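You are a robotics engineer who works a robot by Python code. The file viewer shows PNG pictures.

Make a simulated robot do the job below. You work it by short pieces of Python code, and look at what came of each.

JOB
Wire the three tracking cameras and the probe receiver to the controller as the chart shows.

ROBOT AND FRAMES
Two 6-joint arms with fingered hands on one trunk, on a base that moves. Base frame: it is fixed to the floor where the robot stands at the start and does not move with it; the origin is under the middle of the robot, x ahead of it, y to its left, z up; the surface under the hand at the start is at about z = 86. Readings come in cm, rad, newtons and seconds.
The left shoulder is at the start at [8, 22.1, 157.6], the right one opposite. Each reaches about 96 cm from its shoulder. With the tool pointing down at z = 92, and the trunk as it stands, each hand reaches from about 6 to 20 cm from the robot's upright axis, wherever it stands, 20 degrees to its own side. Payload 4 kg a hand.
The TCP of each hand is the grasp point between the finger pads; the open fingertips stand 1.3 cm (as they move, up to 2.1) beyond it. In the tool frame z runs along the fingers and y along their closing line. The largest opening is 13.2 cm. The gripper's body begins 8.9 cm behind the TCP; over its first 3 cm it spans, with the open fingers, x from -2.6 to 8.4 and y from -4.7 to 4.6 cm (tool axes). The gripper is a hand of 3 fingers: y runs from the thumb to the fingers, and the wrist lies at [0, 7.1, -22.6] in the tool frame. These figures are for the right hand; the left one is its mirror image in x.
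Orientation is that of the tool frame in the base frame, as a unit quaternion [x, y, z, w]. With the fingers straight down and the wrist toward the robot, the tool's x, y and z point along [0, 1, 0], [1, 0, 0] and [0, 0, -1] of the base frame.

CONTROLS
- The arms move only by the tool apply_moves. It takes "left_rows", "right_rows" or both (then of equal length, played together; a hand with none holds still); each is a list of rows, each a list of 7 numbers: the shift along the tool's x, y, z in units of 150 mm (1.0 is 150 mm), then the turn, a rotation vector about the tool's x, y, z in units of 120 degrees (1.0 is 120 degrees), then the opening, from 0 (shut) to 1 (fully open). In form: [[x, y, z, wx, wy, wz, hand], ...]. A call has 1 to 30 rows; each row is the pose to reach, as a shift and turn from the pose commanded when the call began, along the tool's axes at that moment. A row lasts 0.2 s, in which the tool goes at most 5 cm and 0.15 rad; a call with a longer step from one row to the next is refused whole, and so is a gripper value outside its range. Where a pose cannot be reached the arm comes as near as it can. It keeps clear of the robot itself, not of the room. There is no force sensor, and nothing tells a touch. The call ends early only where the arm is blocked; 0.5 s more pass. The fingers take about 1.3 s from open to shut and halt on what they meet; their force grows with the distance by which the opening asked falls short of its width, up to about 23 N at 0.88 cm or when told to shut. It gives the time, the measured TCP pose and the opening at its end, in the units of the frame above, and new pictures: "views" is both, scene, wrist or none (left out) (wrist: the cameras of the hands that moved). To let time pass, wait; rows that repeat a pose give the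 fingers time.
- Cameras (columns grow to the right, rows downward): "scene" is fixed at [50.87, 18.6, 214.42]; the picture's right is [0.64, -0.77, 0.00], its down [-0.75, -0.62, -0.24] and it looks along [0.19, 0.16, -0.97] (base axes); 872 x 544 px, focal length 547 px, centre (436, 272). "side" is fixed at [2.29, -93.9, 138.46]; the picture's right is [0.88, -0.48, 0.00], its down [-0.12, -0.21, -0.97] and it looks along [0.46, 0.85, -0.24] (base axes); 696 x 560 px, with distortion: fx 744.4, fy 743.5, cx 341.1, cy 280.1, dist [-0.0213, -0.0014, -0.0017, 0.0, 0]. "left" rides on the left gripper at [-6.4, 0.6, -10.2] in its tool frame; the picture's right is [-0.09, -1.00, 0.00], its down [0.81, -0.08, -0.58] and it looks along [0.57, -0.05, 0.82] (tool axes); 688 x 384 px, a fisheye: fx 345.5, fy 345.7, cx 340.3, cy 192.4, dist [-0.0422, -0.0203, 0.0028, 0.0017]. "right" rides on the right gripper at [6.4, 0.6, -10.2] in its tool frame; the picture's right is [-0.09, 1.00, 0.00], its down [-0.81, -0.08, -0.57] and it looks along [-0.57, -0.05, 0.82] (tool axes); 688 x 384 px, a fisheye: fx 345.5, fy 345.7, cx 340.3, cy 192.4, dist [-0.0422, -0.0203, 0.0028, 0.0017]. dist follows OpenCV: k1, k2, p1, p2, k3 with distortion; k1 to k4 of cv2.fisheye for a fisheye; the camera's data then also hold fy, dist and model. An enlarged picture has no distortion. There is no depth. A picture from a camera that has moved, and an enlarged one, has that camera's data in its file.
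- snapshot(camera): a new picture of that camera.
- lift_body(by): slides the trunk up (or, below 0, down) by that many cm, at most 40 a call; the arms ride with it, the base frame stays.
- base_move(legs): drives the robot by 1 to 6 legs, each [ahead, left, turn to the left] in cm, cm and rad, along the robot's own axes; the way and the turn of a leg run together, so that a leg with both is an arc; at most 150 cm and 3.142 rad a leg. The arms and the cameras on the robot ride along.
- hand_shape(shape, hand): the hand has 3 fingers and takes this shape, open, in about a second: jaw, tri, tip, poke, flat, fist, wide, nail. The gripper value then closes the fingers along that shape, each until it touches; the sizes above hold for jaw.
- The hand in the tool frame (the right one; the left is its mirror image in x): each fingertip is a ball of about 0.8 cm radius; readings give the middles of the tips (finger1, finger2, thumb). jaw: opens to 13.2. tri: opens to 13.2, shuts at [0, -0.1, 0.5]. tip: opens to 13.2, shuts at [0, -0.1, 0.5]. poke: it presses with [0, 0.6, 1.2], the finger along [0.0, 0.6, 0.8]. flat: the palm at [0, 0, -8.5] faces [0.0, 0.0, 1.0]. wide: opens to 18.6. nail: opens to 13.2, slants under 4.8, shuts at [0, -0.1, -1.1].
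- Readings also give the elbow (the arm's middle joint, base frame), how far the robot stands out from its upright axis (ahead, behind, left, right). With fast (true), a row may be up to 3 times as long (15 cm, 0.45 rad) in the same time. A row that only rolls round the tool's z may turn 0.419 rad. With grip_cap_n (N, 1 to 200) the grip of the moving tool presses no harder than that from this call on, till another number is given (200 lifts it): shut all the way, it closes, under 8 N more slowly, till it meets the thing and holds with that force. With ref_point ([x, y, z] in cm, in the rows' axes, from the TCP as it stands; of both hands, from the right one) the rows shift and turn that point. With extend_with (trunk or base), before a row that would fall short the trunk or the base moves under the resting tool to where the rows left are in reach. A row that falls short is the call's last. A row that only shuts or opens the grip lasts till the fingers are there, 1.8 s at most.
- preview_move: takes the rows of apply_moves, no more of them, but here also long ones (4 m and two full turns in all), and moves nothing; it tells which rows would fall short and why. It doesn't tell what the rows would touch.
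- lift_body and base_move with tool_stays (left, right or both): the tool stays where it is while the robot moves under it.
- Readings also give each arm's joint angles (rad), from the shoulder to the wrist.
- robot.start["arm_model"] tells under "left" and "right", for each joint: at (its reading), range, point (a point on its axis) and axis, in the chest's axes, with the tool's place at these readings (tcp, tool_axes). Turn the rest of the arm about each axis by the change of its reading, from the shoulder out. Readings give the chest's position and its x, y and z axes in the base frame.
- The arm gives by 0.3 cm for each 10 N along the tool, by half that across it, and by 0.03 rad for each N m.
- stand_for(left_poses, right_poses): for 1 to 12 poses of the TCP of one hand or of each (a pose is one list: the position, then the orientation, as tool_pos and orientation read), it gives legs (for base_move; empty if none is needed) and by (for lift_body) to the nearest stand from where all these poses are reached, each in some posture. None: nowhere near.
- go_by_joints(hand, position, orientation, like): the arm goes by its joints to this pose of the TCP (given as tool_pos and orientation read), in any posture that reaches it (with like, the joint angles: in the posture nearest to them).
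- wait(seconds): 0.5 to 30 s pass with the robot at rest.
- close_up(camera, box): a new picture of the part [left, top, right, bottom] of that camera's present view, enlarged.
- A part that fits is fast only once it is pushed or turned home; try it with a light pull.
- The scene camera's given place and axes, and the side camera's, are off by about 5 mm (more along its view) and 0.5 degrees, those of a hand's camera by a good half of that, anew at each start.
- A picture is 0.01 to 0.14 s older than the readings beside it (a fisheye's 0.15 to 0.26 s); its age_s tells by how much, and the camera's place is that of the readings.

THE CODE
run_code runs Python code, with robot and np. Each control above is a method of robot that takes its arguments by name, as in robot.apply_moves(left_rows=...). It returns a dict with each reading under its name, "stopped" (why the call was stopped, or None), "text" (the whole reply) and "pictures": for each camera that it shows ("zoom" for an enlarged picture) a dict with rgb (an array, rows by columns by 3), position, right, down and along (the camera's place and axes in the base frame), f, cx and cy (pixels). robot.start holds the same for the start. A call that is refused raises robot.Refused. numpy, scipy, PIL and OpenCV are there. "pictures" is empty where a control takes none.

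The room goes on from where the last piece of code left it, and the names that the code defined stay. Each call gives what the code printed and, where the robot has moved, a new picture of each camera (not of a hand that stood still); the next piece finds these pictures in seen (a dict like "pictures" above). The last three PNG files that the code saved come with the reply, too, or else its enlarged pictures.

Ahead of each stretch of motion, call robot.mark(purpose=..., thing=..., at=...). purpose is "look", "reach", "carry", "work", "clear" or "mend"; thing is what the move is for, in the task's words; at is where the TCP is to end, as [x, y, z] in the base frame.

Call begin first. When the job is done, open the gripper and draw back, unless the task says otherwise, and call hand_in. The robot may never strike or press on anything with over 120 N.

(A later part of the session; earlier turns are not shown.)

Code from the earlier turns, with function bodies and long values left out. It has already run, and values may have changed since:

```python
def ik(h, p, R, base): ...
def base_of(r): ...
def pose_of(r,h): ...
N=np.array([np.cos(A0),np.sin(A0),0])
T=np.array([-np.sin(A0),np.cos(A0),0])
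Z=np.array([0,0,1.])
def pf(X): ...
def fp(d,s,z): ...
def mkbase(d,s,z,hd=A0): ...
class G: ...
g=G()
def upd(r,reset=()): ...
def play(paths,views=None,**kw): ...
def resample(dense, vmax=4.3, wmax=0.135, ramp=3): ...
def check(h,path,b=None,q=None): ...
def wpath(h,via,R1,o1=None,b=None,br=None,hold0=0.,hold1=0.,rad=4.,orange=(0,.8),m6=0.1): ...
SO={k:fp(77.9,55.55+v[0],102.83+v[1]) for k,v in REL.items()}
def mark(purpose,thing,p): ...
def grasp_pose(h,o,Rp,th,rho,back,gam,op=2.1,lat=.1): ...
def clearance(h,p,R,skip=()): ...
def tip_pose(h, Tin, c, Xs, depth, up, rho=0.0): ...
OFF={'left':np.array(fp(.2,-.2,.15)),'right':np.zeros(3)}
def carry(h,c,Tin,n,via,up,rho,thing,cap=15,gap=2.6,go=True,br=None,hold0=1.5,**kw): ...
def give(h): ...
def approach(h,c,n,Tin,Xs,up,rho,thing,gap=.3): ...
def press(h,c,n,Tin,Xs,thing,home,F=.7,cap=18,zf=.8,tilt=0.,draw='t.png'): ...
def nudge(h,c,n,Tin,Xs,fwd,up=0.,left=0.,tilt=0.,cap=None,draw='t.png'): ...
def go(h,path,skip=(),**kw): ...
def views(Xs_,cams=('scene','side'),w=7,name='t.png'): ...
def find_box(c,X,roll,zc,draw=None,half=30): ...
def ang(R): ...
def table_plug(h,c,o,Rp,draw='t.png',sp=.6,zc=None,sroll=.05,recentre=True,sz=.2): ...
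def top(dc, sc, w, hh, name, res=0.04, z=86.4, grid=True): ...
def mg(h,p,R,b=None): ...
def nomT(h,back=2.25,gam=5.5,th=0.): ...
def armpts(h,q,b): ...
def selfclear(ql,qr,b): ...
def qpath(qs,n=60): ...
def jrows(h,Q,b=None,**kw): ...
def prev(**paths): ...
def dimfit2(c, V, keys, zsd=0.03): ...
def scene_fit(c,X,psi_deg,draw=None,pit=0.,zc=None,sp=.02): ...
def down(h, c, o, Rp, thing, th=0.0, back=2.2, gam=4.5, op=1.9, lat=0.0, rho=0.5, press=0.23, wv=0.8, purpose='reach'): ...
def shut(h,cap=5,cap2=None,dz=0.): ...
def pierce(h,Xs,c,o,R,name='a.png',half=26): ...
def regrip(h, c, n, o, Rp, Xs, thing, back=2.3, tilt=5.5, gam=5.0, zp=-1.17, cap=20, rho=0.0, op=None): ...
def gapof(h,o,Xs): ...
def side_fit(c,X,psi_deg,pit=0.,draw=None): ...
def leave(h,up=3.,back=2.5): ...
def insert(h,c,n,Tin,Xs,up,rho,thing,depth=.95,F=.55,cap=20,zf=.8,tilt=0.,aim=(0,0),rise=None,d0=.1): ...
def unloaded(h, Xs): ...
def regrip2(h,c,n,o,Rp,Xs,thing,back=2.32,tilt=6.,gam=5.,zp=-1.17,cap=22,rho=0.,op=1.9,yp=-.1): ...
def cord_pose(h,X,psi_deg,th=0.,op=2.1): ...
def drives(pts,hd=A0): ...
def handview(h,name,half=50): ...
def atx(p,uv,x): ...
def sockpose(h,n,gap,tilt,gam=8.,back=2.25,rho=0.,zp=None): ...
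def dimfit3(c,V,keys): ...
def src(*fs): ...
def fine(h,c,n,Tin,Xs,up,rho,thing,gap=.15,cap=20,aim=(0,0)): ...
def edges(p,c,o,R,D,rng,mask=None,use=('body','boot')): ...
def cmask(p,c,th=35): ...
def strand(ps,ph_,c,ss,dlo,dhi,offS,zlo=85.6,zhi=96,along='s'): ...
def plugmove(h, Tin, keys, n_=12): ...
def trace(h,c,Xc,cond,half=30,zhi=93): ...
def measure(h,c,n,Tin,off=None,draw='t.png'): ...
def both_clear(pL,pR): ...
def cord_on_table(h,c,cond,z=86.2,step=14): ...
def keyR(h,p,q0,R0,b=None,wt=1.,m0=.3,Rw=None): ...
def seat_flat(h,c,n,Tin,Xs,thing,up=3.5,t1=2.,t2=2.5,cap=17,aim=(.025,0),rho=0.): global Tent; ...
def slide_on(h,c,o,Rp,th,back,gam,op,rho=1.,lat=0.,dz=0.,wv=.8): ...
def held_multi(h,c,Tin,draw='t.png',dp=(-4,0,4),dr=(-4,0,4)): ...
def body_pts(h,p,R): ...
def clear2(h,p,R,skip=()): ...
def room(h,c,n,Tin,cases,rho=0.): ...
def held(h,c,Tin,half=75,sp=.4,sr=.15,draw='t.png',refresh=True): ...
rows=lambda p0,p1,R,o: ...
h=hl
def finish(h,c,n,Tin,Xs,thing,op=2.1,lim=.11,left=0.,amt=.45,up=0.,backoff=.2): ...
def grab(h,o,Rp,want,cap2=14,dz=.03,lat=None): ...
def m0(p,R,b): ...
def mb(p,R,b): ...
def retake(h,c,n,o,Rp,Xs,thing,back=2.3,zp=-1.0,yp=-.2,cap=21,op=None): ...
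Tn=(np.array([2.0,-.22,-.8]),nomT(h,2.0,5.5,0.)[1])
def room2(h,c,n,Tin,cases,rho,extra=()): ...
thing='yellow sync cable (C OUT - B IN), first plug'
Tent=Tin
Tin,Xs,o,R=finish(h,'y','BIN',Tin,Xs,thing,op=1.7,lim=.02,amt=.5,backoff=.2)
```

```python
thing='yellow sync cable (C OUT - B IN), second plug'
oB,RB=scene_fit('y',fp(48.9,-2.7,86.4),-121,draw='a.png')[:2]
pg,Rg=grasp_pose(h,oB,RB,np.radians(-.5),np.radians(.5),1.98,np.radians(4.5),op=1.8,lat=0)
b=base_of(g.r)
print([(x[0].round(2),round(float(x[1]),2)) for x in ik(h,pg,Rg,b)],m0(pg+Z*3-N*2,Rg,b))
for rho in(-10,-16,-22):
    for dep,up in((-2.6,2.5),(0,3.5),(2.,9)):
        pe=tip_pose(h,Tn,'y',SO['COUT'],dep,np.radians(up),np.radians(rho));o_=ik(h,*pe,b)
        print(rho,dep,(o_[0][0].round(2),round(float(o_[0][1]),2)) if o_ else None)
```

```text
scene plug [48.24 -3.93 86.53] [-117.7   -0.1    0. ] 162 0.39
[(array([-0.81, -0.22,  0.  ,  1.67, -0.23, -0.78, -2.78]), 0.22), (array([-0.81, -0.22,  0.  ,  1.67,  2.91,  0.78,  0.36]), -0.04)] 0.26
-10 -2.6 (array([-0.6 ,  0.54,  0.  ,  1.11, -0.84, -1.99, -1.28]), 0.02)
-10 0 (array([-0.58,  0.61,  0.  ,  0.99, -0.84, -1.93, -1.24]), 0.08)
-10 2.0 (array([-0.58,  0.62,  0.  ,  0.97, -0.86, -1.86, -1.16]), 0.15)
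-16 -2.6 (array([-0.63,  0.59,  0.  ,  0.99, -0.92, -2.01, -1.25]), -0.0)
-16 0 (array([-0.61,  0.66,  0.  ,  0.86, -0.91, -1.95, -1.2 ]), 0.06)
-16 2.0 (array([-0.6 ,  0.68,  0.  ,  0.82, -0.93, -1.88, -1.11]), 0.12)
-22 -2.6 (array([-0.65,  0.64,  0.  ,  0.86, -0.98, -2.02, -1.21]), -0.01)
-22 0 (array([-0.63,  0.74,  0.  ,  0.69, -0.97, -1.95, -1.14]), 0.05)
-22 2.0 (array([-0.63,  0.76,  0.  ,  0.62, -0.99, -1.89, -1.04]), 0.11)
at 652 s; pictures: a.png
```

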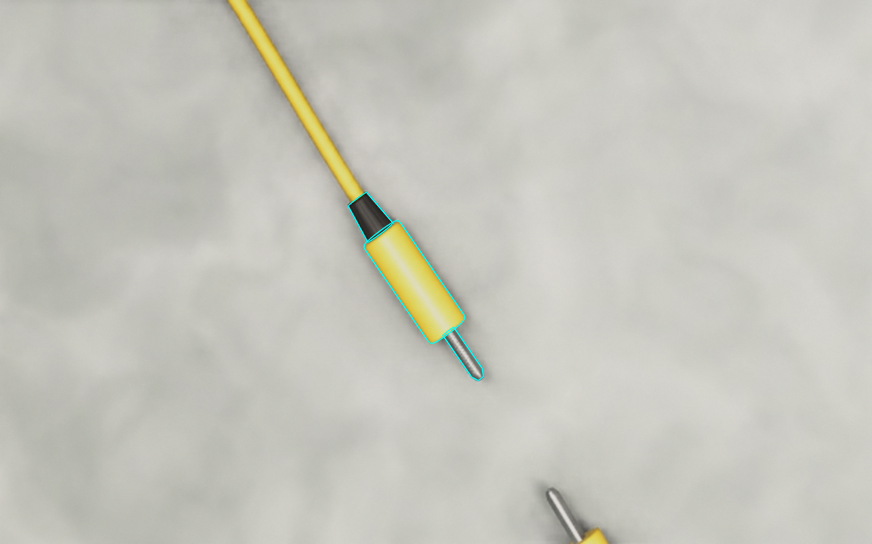

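```python
Tq=(np.array([1.93,-.22,-.85]),nomT(h,2.0,4.8,-2.)[1])
print(ang(Tq[1]), Tq[1].round(2), Tent[1].round(2))
for z_ in(155.5,157.6):
 for d_,s_b in((15.05,.68),(15.3,-2),(15.3,-4),(15.3,-6),(15.3,-8),(13,-4),(13,-8)):
    b2=mkbase(d_,s_b,z_)
    print(z_,d_,s_b,'pick',m0(pg,Rg,b2),m0(pg+Z*3,Rg,b2),'COUT',[[m0(*tip_pose(h,Tq,'y',SO['COUT'],dep,np.radians(up),np.radians(rho)),b2) for dep,up in((-2.6,3.5),(0,3.5),(2.,9))] for rho in(-8,-20)])
```

```text
[-17.3  -2.  179.8] [[ 1.   -0.08 -0.03]
 [-0.08 -1.    0.  ]
 [-0.03  0.   -1.  ]] [[ 0.99 -0.1   0.12]
 [-0.09 -0.99 -0.08]
 [ 0.13  0.07 -0.99]]
155.5 15.05 0.68 pick 0.24 0.21 COUT [[0.05, 0.11, 0.18], [0.02, 0.1, 0.13]]
155.5 15.3 -2 pick 0.15 0.13 COUT [[0.05, 0.1, 0.17], [0.01, 0.07, 0.13]]
155.5 15.3 -4 pick 0.06 0.05 COUT [[0.06, 0.11, 0.18], [0.02, 0.07, 0.13]]
155.5 15.3 -6 pick -0.03 -0.04 COUT [[0.07, 0.12, 0.19], [0.03, 0.08, 0.14]]
155.5 15.3 -8 pick -0.14 -0.14 COUT [[0.09, 0.13, 0.2], [0.04, 0.09, 0.15]]
155.5 13 -4 pick -0.02 -0.03 COUT [[0.1, 0.16, 0.23], [0.07, 0.13, 0.2]]
155.5 13 -8 pick -0.06 -0.07 COUT [[0.13, 0.17, 0.25], [0.09, 0.14, 0.2]]
157.6 15.05 0.68 pick 0.26 0.23 COUT [[0.1, 0.16, 0.23], [0.07, -0.03, None]]
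157.6 15.3 -2 pick 0.17 0.14 COUT [[0.1, 0.15, 0.22], [0.06, 0.13, 0.19]]
157.6 15.3 -4 pick 0.08 0.06 COUT [[0.1, 0.15, 0.23], [0.06, 0.12, 0.18]]
157.6 15.3 -6 pick -0.02 -0.03 COUT [[0.12, 0.16, 0.23], [0.07, 0.12, 0.18]]
157.6 15.3 -8 pick -0.14 -0.14 COUT [[0.13, 0.17, 0.25], [0.08, 0.13, 0.19]]
157.6 13 -4 pick -0.01 -0.02 COUT [[0.15, 0.21, 0.28], [0.11, 0.15, 0.04]]
157.6 13 -8 pick -0.06 -0.07 COUT [[0.17, 0.22, 0.29], [0.12, 0.18, 0.25]]
at 652 s; pictures: none, as the robot has not moved
```

```python
b2=mkbase(15.05,.68,157.6)
for rho in(-11,-14,-17): print(rho,[m0(*tip_pose(h,Tq,'y',SO['COUT'],dep,np.radians(up),np.radians(rho)),b2) for dep,up in((-2.6,3.5),(0,3.5),(1.5,6),(2.,11))])
ph=pg+Z*2.1
p0,R0=g.cmd[h];up_=-R0[:,2]
path=resample(wpath(h,[p0+up_*1.5-N*.5,p0+up_*2.5-N*3,fp(61,23,105),fp(49,6,99),ph+Z*6,ph],Rg,1.8/13.2,br=0,hold0=6,hold1=3,rad=5))
for p,R,_ in path[:3]: print(pf(p).round(2),clearance(h,p,R,('BIN',)))
mark('reach',thing,ph)
r=go(h,path,('BIN',));print(r['stopped'])
o,Rp=table_plug(h,'y',oB,RB)
```

```text
-11 [0.09, 0.15, 0.2, 0.23]
-14 [0.08, 0.15, 0.2, 0.22]
-17 [0.07, 0.16, 0.06, 0.17]
[ 75.13  25.82 103.06] {'dev': 1.09, 'lens': 0.9, 'plugs': 1.77, 'table': 16.98}
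[ 72.65  25.67 104.21] {'dev': 3.56, 'lens': 3.35, 'plugs': 3.33, 'table': 18.14}
[ 69.33  24.98 104.54] {'dev': 6.95, 'lens': 6.31, 'plugs': 6.18, 'table': 18.49}
left 20 rows; min margin 0.19 jump 0.12 q end [-0.81 -0.23  0.    1.74 -0.22 -0.84 -2.8 ] tilt max 11 zmin 87.9
{'dev': 1.09, 'lens': 0.9, 'plugs': 1.77, 'table': 2.18}
left t 656.8 at [49.06 -1.89 87.9 ] err [-0.05  0.24  0.01] rot [0.002 0.007 0.001] open 1.86
None
table plug [48.1  -3.81 86.42] [-117.9    0.6    0. ] 169 0.14 in tool [ 2.1  -0.32  1.47] tool-cmd [-0.14  0.25  0.01]
at 657 s; pictures: scene, left, side, t.png
```

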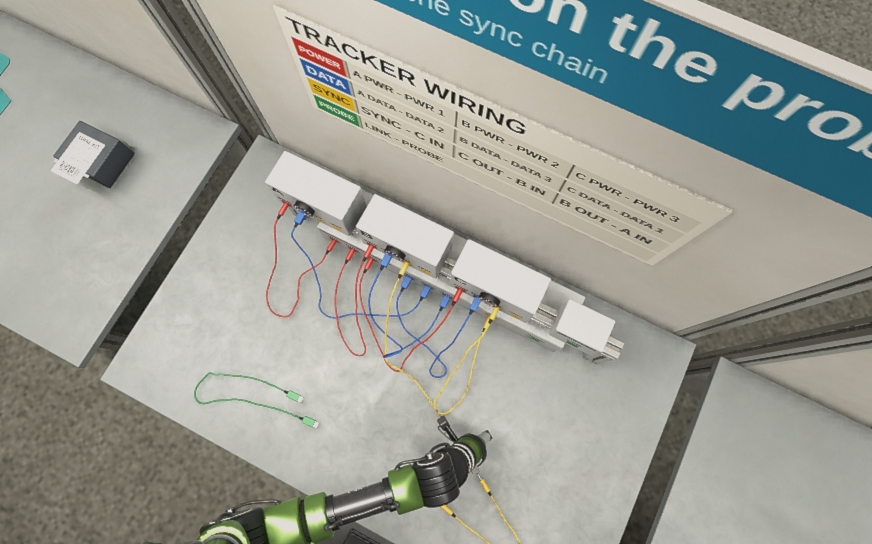

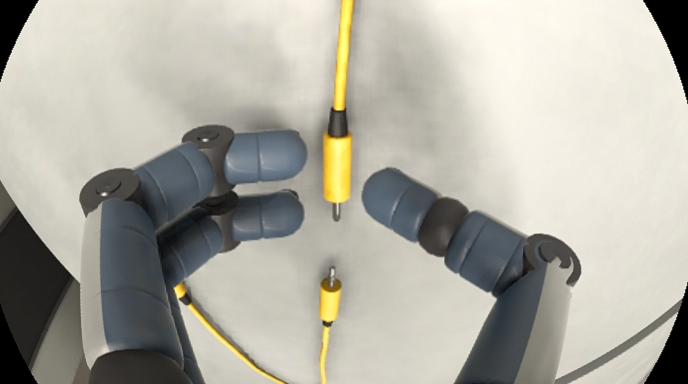

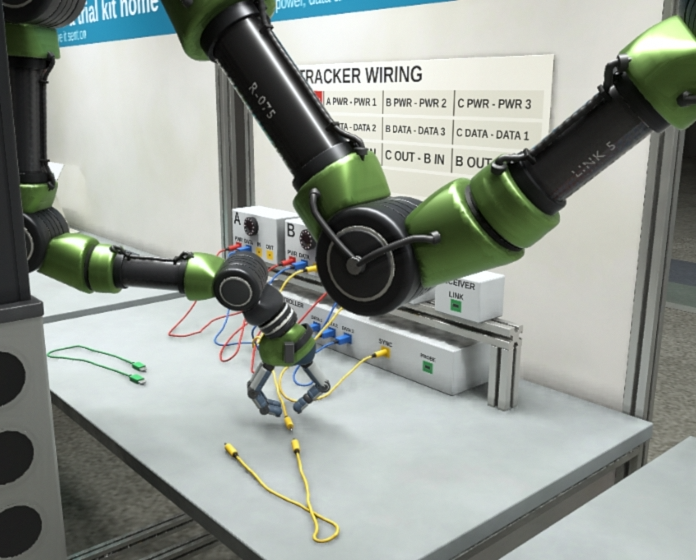

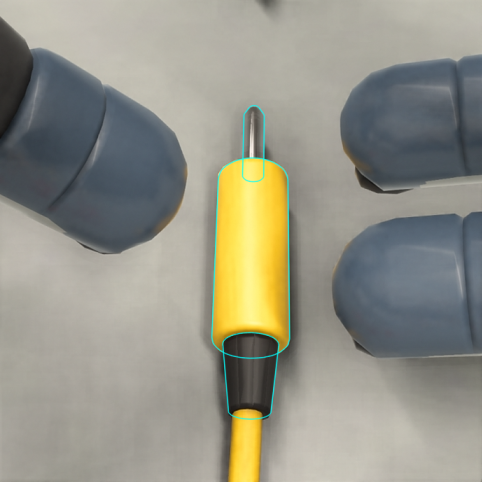

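```python
Tin=down(h,'y',o,Rp,thing,th=.5,back=2.0,gam=4.5,op=1.8,lat=0,rho=.5,press=.1,wv=.7)
print(pf(g.cmd[h][0]))
o,Rp=table_plug(h,'y',o,Rp,recentre=False,sp=.3)
```

```text
contact by eye 85.65 by command 85.80
left t 657.9 at [49.28 -1.96 85.73] err [0.15 0.28 0.13] rot [-0.003  0.001  0.003] open 1.85
tips pushed up by [0.   0.   0.16] [[-1.22, 1.82, -1.09], [1.24, 1.73, -1.14], [-0.01, -1.64, -1.34]]
[49.138 -2.248 85.596]
table plug [48.45 -3.97 86.53] [-117.8    0.5    0. ] 160 0.11 in tool [ 2.02 -0.26 -0.73] tool-cmd [0.16 0.12 0.18]
at 658 s; pictures: scene, left, side, t.png
```

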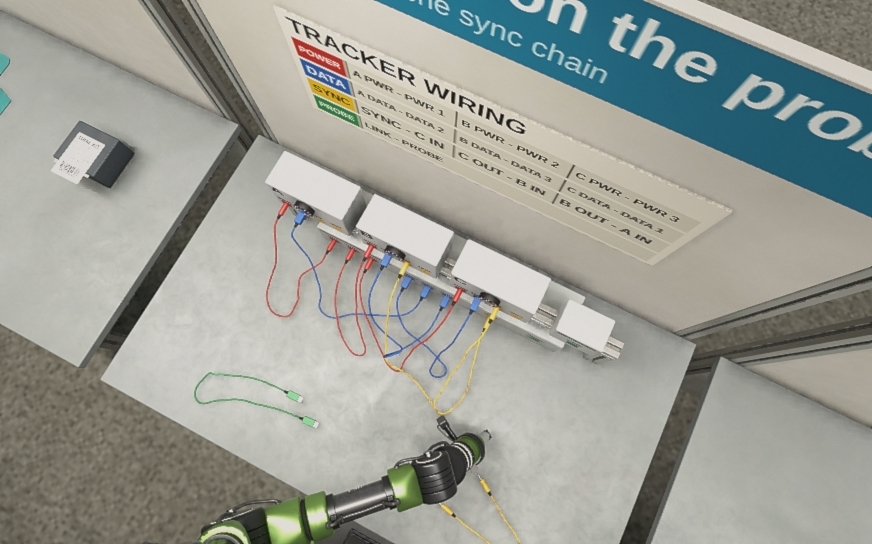

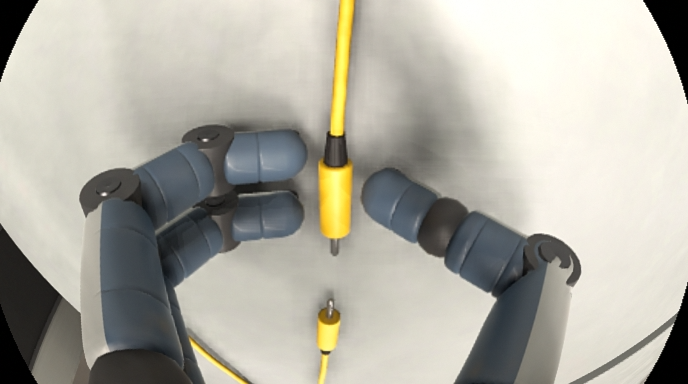

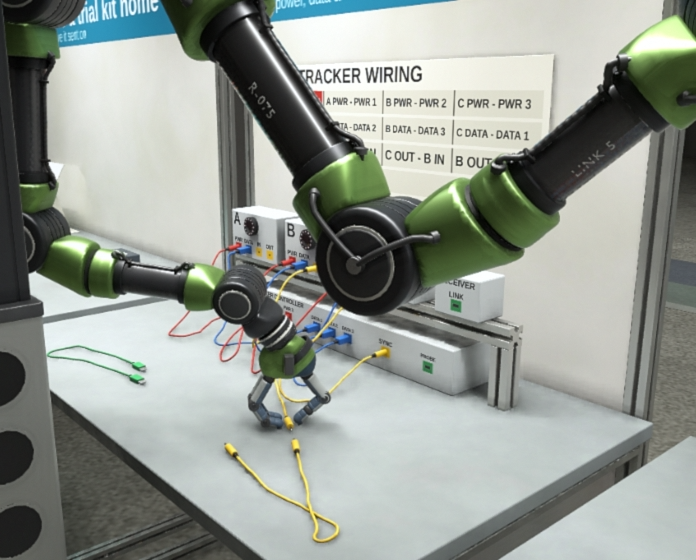

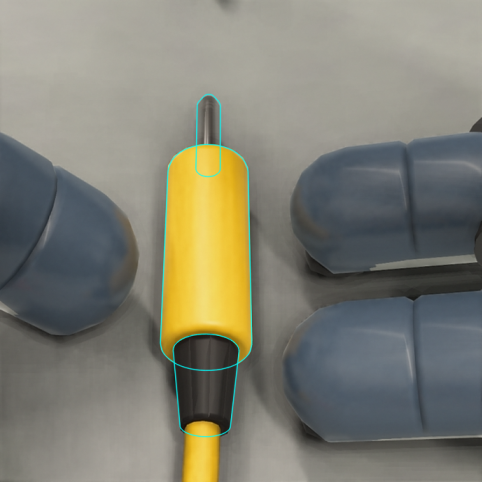

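```python
Tin=grab(h,o,Rp,2.0,dz=.02)
p0,R0=g.cmd[h];mark('carry',thing,p0+Z*3-N*2.5+T*1.5)
r=play({h:[(p0+Z*z-N*d_+T*d_*.6,R0,0.) for z,d_ in((.5,0),(1.2,.3),(2.,1.2),(3.,2.5))]});print(r[h+'_fingertips'])
Tin=held(h,'y',Tin)[0]
for rho in(-10,-14,-18): room(h,'y','COUT',Tin,((0,3.5),(.85,6.5)),rho)
top(56,8,30,22,'top.png',res=0.03)
```

```text
left t 658.8 at [49.23 -2.22 85.77] err [0.09 0.03 0.15] rot [-0.005 -0.001  0.003] open 0.58
[[-1.15, 0.97, -0.96], [1.11, 1.0, -0.95], [0.02, -1.34, -1.19]]
left t 659.4 at [49.39 -2.16 85.63] err [0.25 0.09 0.01] rot [-0.003  0.001  0.003] open 0.65
[[-1.21, 0.96, -1.13], [1.23, 1.0, -1.23], [0.03, -1.06, -1.37]]
left t 660.9 at [46.65 -0.57 88.62] err [0.01 0.18 0.  ] rot [0.    0.003 0.005] open 0.64
[[-1.21, 0.96, -1.13], [1.23, 1.0, -1.23], [0.03, -1.06, -1.37]]
plug [45.735 -2.475 89.498] [-118.6    1.3   -0.2] n 83 0.24 | in tool [ 2.01 -0.22 -0.89] theta -0.8 yaw-to-thumb 3.5 roll 0.1
depth 0 up 3.5 rho -10 {'dev': 1.35, 'lens': 0.91, 'plugs': (1.58, 'CIN')} lean -10.0 tilt 2.6
depth 0.85 up 6.5 rho -10 {'dev': 0.5, 'lens': 0.32, 'plugs': (1.43, 'CIN')} lean -10.0 tilt 5.6
depth 0 up 3.5 rho -14 {'dev': 1.28, 'lens': 0.94, 'plugs': (1.8, 'CIN')} lean -14.0 tilt 2.6
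depth 0.85 up 6.5 rho -14 {'dev': 0.49, 'lens': 0.37, 'plugs': (1.64, 'CIN')} lean -14.0 tilt 5.5
depth 0 up 3.5 rho -18 {'dev': 1.22, 'lens': 1.02, 'plugs': (1.97, 'CIN')} lean -18.0 tilt 2.5
depth 0.85 up 6.5 rho -18 {'dev': 0.48, 'lens': 0.48, 'plugs': (1.86, 'CIN')} lean -18.0 tilt 5.4
at 661 s; pictures: scene, left, side, t.png, top.png
```

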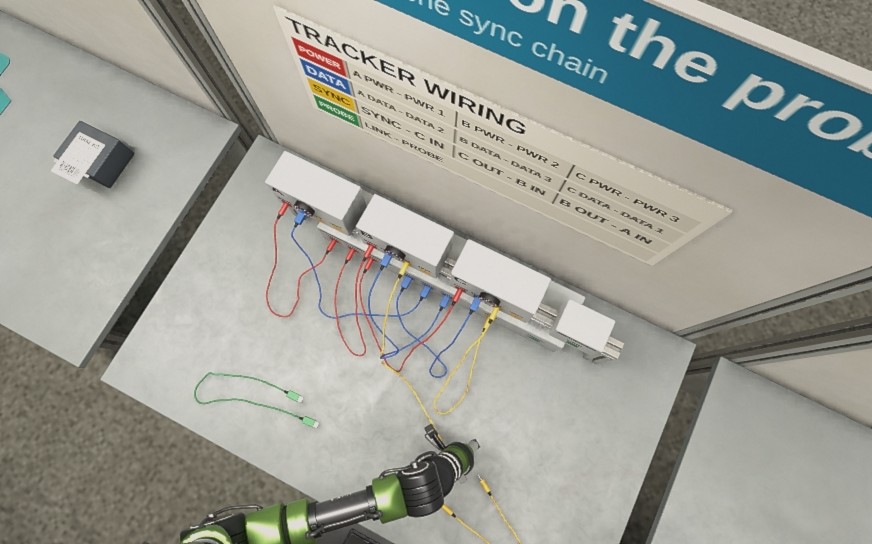

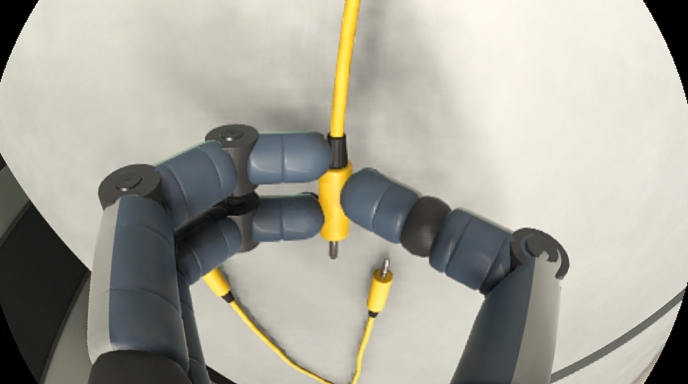

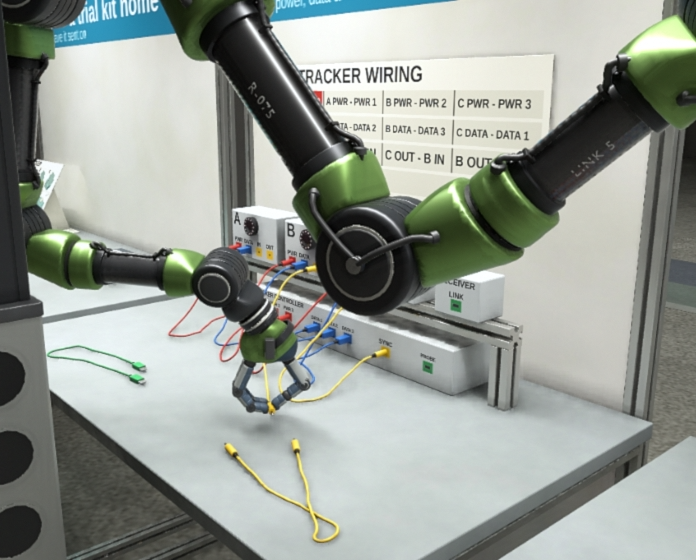

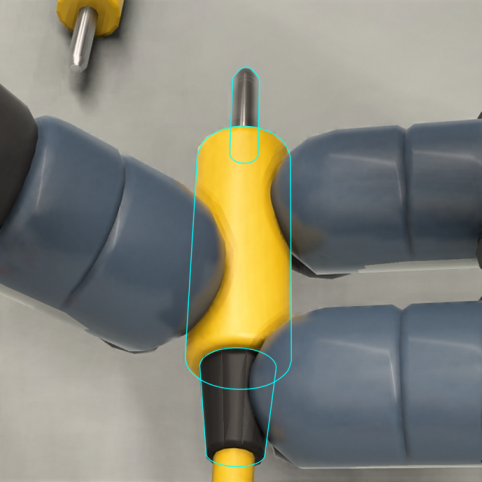

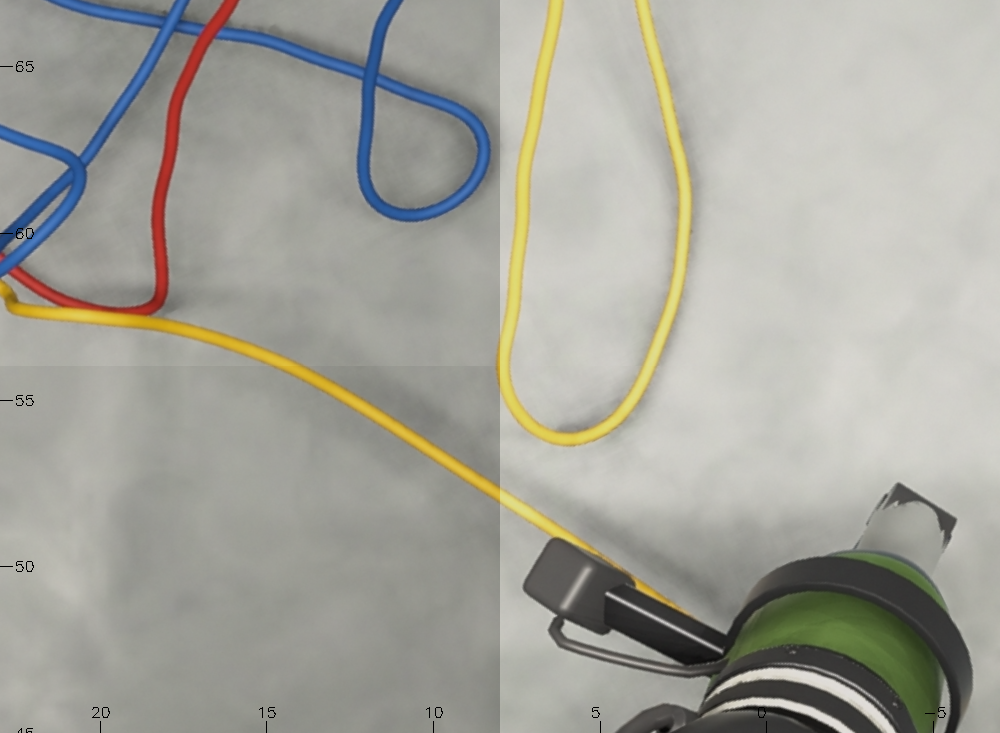

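```python
mark('carry',thing,g.cmd[h][0]+Z*3.7)
r=robot.lift_body(by=3.7);upd(r,['left','right']);print(r['stopped'],base_of(r),pf(np.array(r['left_tool_pos'])),r['left_fingertips'])
p0=g.cmd[h][0]
via=[p0+Z*5+T*1,fp(54,1,102),fp(62,0,103.5)]
path=carry(h,'y',Tin,'COUT',via,3.5,-14.,thing,cap=14,br=0,go=False)
m,j,q=check(h,path);print(m)
```

```text
None (14.55, 3.92, 0.219, 157.44) [46.673 -0.709 92.28 ] [[-1.21, 0.96, -1.13], [1.2, 0.97, -1.03], [0.03, -1.06, -1.37]]
left 22 rows; min margin 0.06 jump 0.16 q end [-0.62  0.61  0.    0.86 -0.84 -1.94 -1.11] tilt max 14 zmin 93.7
{'dev': 3.63, 'lens': 3.33, 'plugs': 2.79, 'table': 7.95}
margin at full depth [0.06, 0.06]
NOT MOVED
[0.2  0.26 0.35 0.43 0.5  0.56 0.48 0.41 0.34 0.29 0.24 0.19 0.15 0.13 0.13 0.13 0.12 0.09 0.07 0.06 0.07 0.07]
at 662 s; pictures: scene, right, left, side
```

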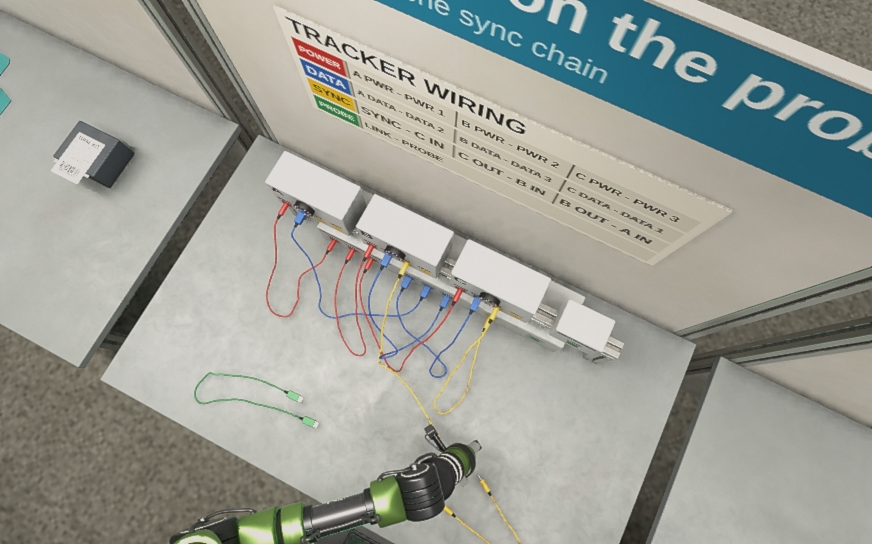

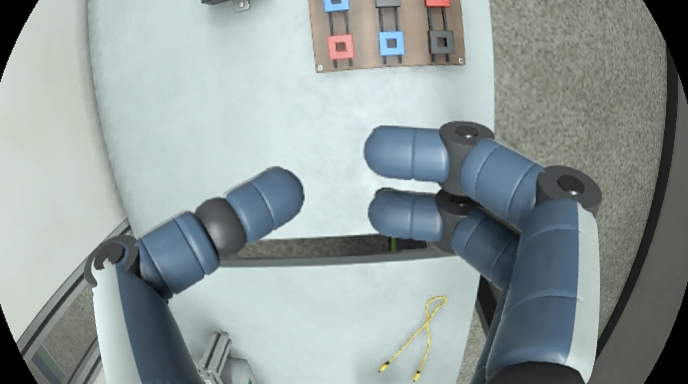

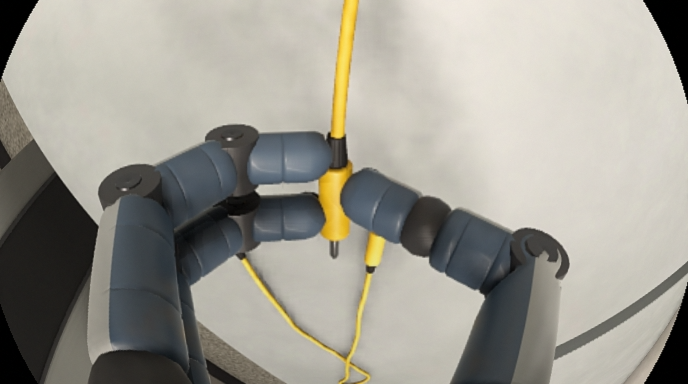

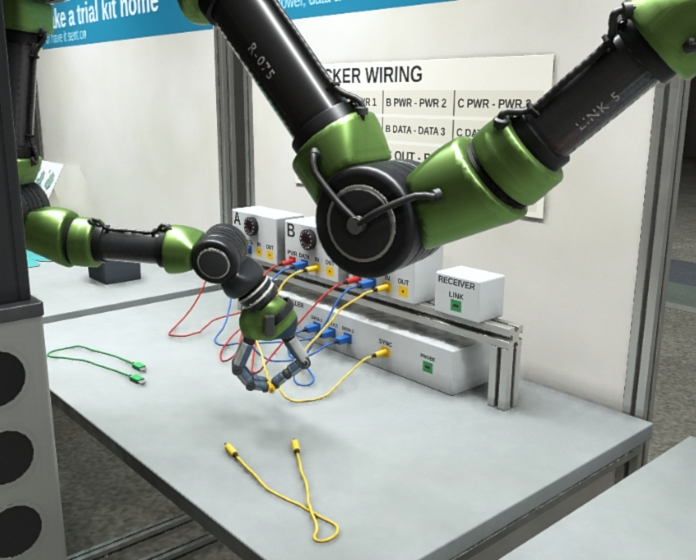

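```python
via=[p0+Z*5+T*1,fp(54,1,101),fp(62,0,102.5)]
path=carry(h,'y',Tin,'COUT',via,4.,-9.,thing,cap=14,br=0,go=False)
m,j,q=check(h,path);print(m)
b=base_of(g.r)
ext=[(*tip_pose(h,Tin,'y',SO['COUT']+OFF[h],dep,np.radians(up),np.radians(-9)),0.) for dep,up in((-.2,4),(1.5,7),(2.3,10))]
for e in ext: print(ik(h,e[0],e[1],b)[0])
prev(left=path+ext)
```

```text
left 21 rows; min margin 0.08 jump 0.14 q end [-0.6   0.56  0.    0.98 -0.79 -1.92 -1.15] tilt max 12 zmin 93.7
{'dev': 3.76, 'lens': 3.35, 'plugs': 2.6, 'table': 7.94}
margin at full depth [0.22, 0.22]
NOT MOVED
[0.2  0.26 0.35 0.42 0.5  0.58 0.52 0.46 0.39 0.34 0.29 0.24 0.19 0.15 0.14 0.13 0.11 0.08 0.08 0.08 0.09]
(array([-0.574,  0.639,  0.   ,  0.842, -0.781, -1.862, -1.119]), np.float64(0.14519883179550486))
(array([-0.568,  0.667,  0.   ,  0.784, -0.796, -1.808, -1.067]), np.float64(0.19961524600498448))
(array([-0.57 ,  0.662,  0.   ,  0.783, -0.815, -1.777, -1.026]), np.float64(0.23036900596744014))
every row is in reach
left fingertips at the last pose, as now bent (base frame): [[74.1, 16.2, 102.4], [76.4, 16.5, 102.7], [74.9, 18.2, 103.2]]
at 662 s; pictures: scene, side
```

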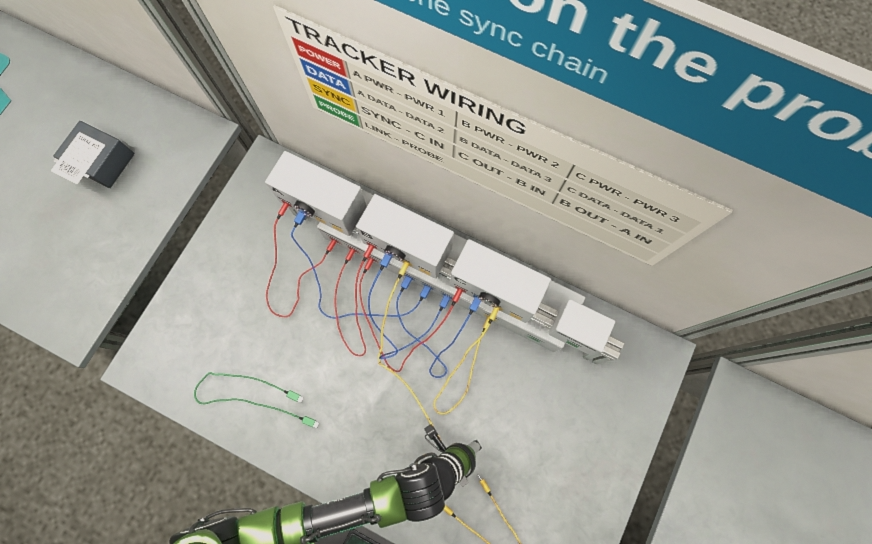

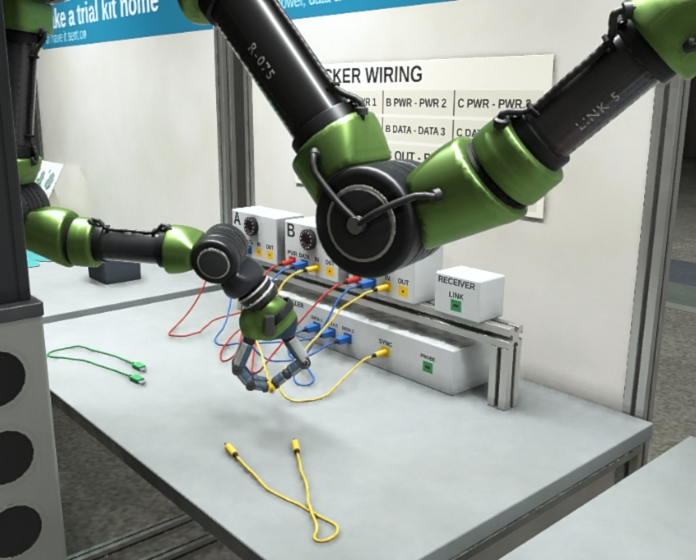

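```python
g.bias,g.bsd=.009,.005
carry(h,'y',Tin,'COUT',via,4.,-9.,thing,cap=14,br=0)
Tin,Xs,o,R=measure(h,'y','COUT',Tin,OFF[h])
```

```text
left 21 rows; min margin 0.08 jump 0.14 q end [-0.6   0.56  0.    0.98 -0.79 -1.92 -1.15] tilt max 12 zmin 93.7
{'dev': 3.76, 'lens': 3.35, 'plugs': 2.6, 'table': 7.94}
margin at full depth [0.22, 0.22]
left t 666.9 at [ 72.24   0.86 101.89] err [0.03 0.06 0.01] rot [ 0.001 -0.004 -0.005] open 0.53
[[-1.21, 0.96, -1.13], [1.2, 0.97, -1.03], [0.01, -1.1, -1.29]]
plug [ 74.324   0.874 102.697] [0.2 2.4 8.9] n 81 0.23 | in tool [ 2.03 -0.27 -0.69] theta 1.1 yaw-to-thumb 3.7 roll 0.1
socket COUT [ 78.393   0.825 102.958] off [ 0.493 -0.125  0.128] rot [ 0.006 -0.004 -0.001] bias 0.010 [('COUT', 56), ('LINK', 17), ('BOUT', 56)] med 0.11 [0.008 0.003 0.006]
socket - tip (ahead,left,up) [ 2.735 -0.054  0.204]
at 667 s; pictures: scene, left, side, t.png
```

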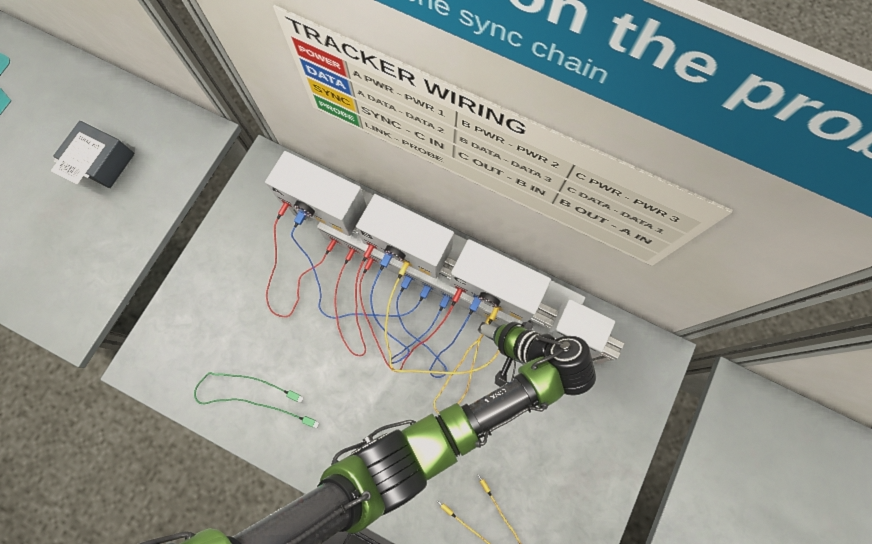

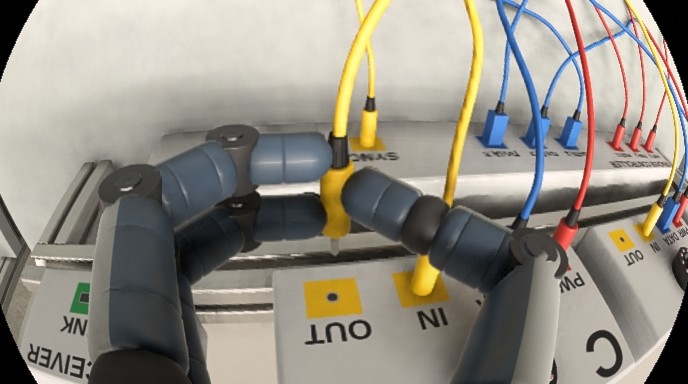

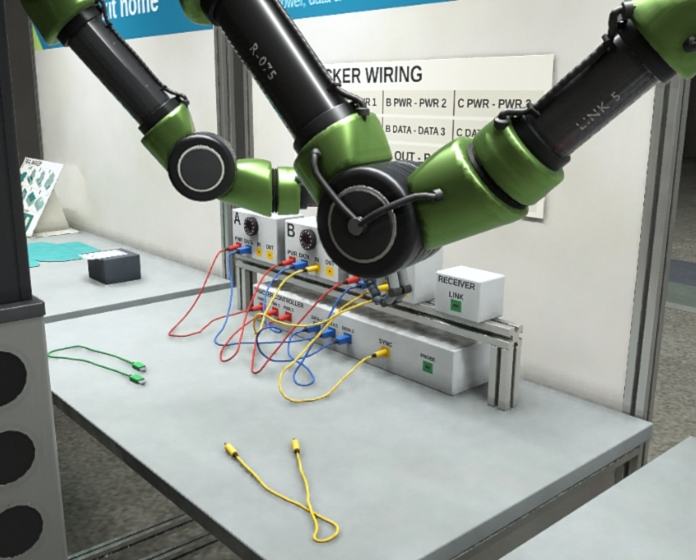

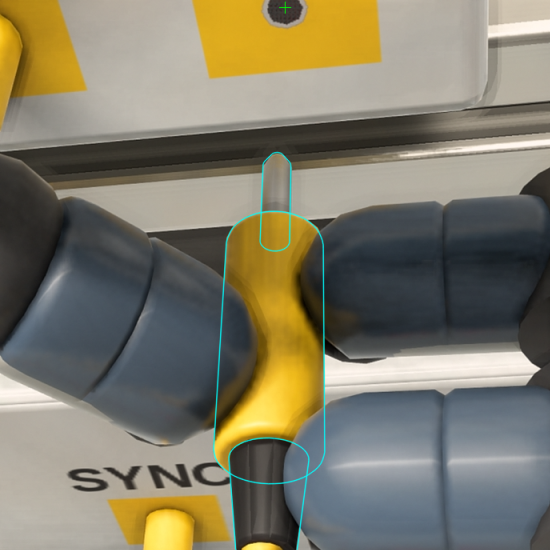

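```python
Tin,Xs,o,R=approach(h,'y','COUT',Tin,Xs,3.5,-9.,thing,gap=.3)
pierce(h,Xs,'y',o,R)
```

```text
left t 668.2 at [ 74.7    0.74 102.05] err [ 0.05 -0.01  0.02] rot [-0.002 -0.    -0.003] open 0.54
plug [ 76.644   0.78  102.915] [0.2 3.1 9. ] n 80 0.25 | in tool [ 2.02 -0.26 -0.72] theta 1.2 yaw-to-thumb 3.7 roll 0.1
socket COUT [ 78.42    0.811 103.03 ] off [ 0.52  -0.139  0.2  ] rot [-0.001 -0.001 -0.001] bias 0.009 [('COUT', 53), ('LINK', 39), ('PROBE', 50), ('BOUT', 56)] med 0.29 [0.008 0.003 0.007]
socket - tip (ahead,left,up) [0.443 0.027 0.043]
at 668 s; pictures: scene, left, side, t.png, a.png
```

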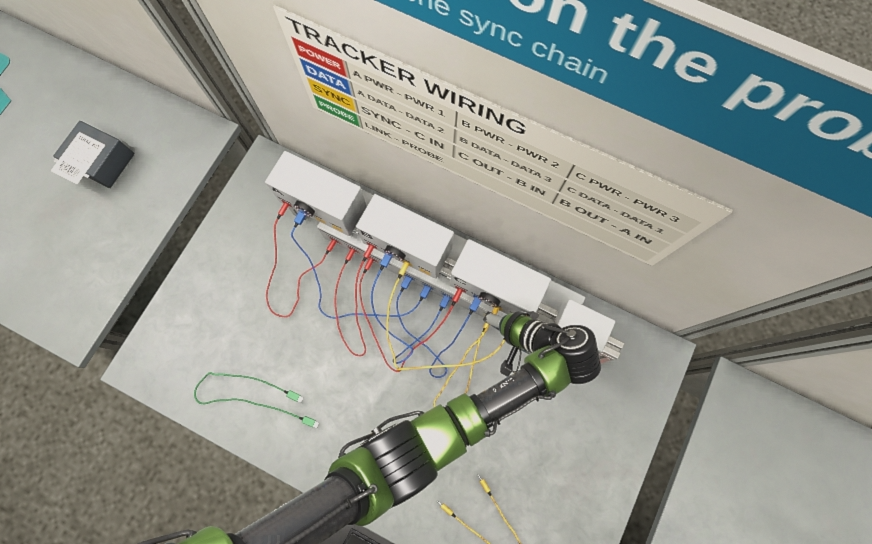

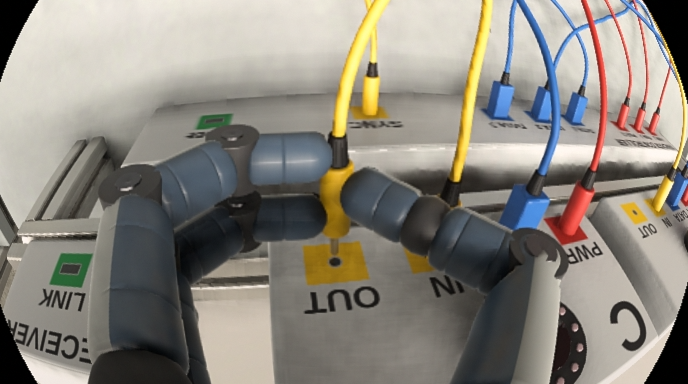

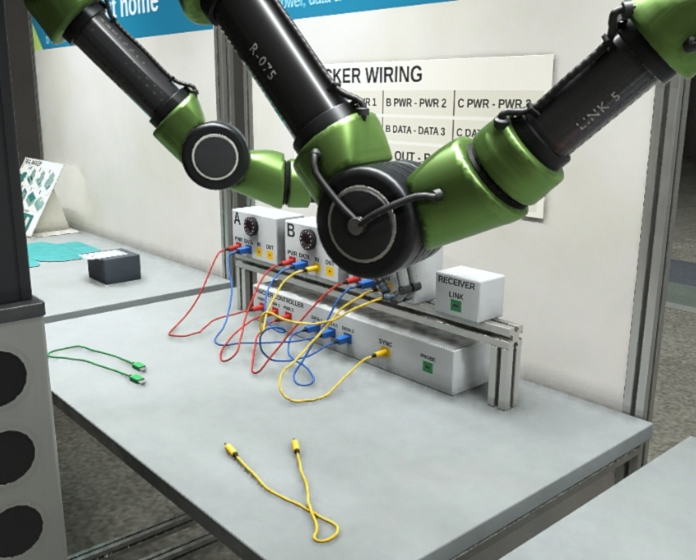

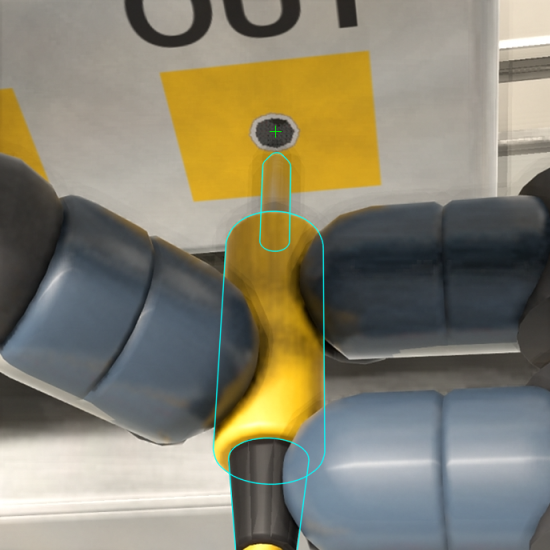

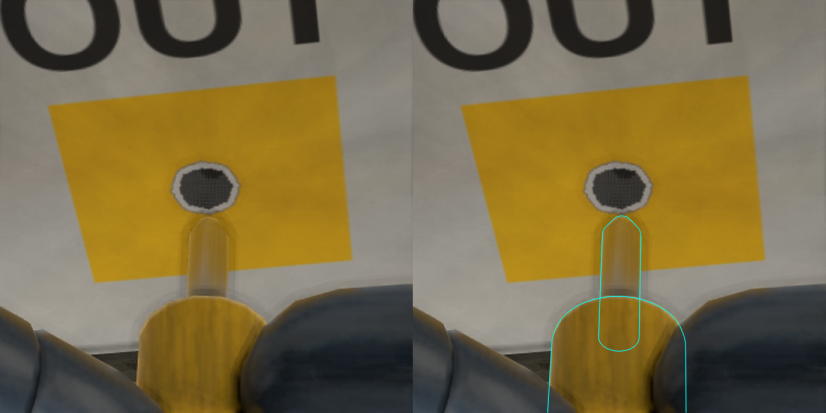

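```python
Tent=Tin
print(give(h))
Tin,Xs,o,R=insert(h,'y','COUT',Tin,Xs,3.5,-9.,thing,depth=.95,F=.5,cap=16,tilt=3.)
gp=gapof(h,o,Xs);g.tips=g.r[h+'_fingertips'];print(clearance(h,pose_of(g.r,h)[0]-(Xs-SO['COUT']),pose_of(g.r,h)[1]));g.tips=None
pierce(h,Xs,'y',o,R)
```

```text
(array([1.008, 0.076, 0.824]), np.float64(4019.5658103060405))
left t 670.0 at [ 76.02   0.78 102.18] err [-0.4   0.03 -0.13] rot [-0.001  0.006 -0.002] open 0.49
[[-1.21, 0.96, -1.13], [1.2, 0.97, -1.03], [0.01, -1.1, -1.29]]
plug [ 77.925   0.754 103.114] [0.8 1.5 9.2] n 77 0.24 | in tool [ 1.91 -0.25 -0.52] theta 5.8 yaw-to-thumb 3.8 roll 0.1
socket COUT [ 78.438   0.775 103.072] off [ 0.538 -0.175  0.242] rot [-0.003 -0.008  0.   ] bias 0.013 [('COUT', 25), ('LINK', 56), ('PROBE', 56), ('BOUT', 56)] med 0.37 [0.006 0.003 0.007]
socket - tip (ahead,left,up) [-0.821  0.003 -0.077]
gap on the axis 0.467
gap on the axis 0.467
{'dev': 0.57, 'lens': 0.45, 'plugs': 1.38, 'table': 15.93}
at 670 s; pictures: scene, left, side, t.png, a.png
```

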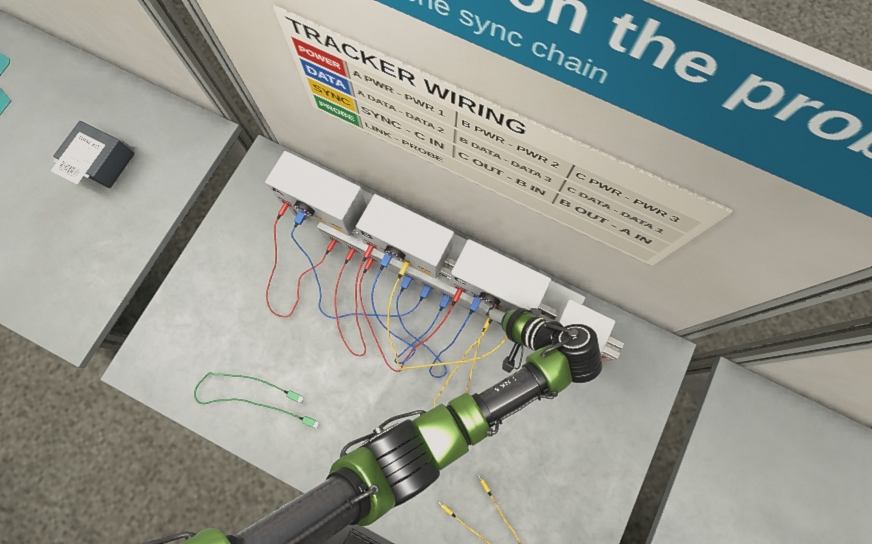

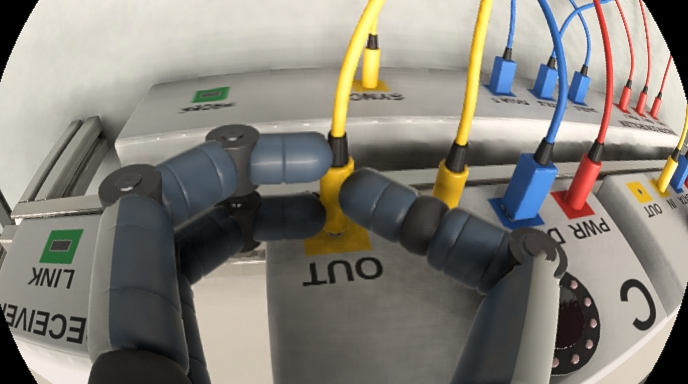

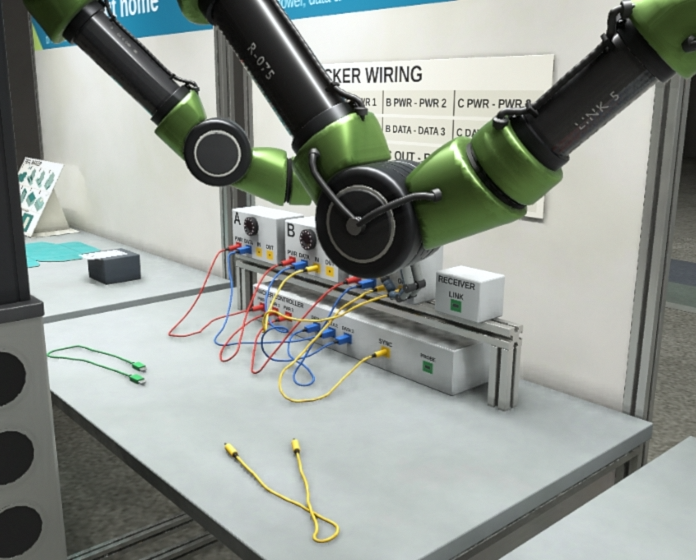

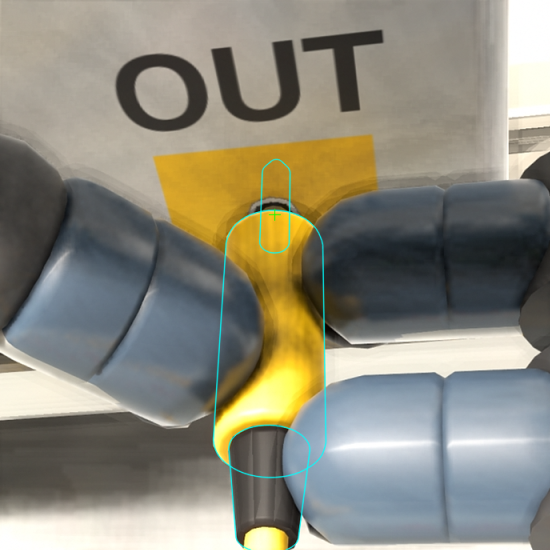

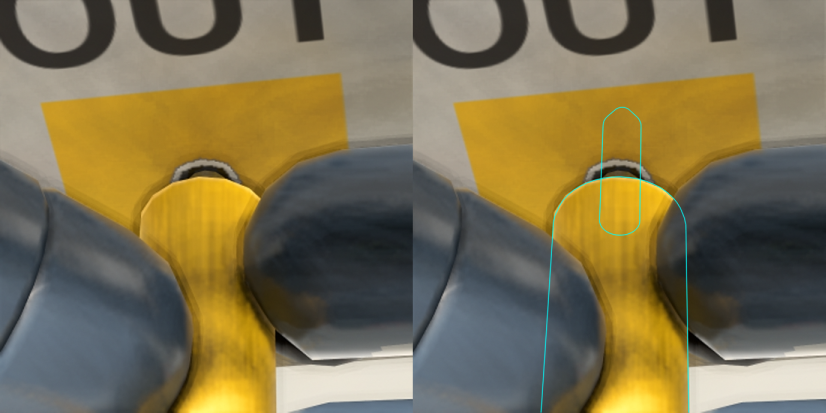

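```python
Tin,Xs,o,R=regrip2(h,'y','COUT',o,R,Xs,thing,back=2.32,tilt=10.,gam=4.5,zp=-1.1,cap=22,rho=-9.,op=1.7)
Tent=Tin
g.tips=g.r[h+'_fingertips'];print(clearance(h,pose_of(g.r,h)[0]-(Xs-SO['COUT']),pose_of(g.r,h)[1]));g.tips=None
```

```text
gap on the axis 0.467
unload [-0.37 -0.01 -0.03] shift [-0.25  0.11 -0.4 ]
left t 673.6 at [ 75.76   0.73 101.98] err [-0.04 -0.13  0.1 ] rot [ 0.001 -0.002 -0.003] open 0.58
[[-1.18, 1.01, -1.12], [1.19, 0.96, -1.17], [0.01, -1.1, -1.29]]
plug [ 77.788   0.801 103.027] [ 0.7  0.3 -0.1] n 70 0.35 | in tool [ 2.17 -0.24 -0.68] theta 9.8 yaw-to-thumb 5.5 roll -8.1
socket COUT [ 78.215   0.819 102.995] off [ 0.315 -0.131  0.165] rot [-0.001 -0.001 -0.   ] bias 0.012 [('COUT', 29), ('LINK', 55), ('PROBE', 56), ('BOUT', 56)] med 0.43 [0.006 0.003 0.006]
socket - tip (ahead,left,up) [-0.908  0.003 -0.04 ]
gap on the axis 0.385
{'dev': 0.74, 'lens': 0.56, 'plugs': 1.3, 'table': 15.74}
at 674 s; pictures: scene, left, side, t.png
```

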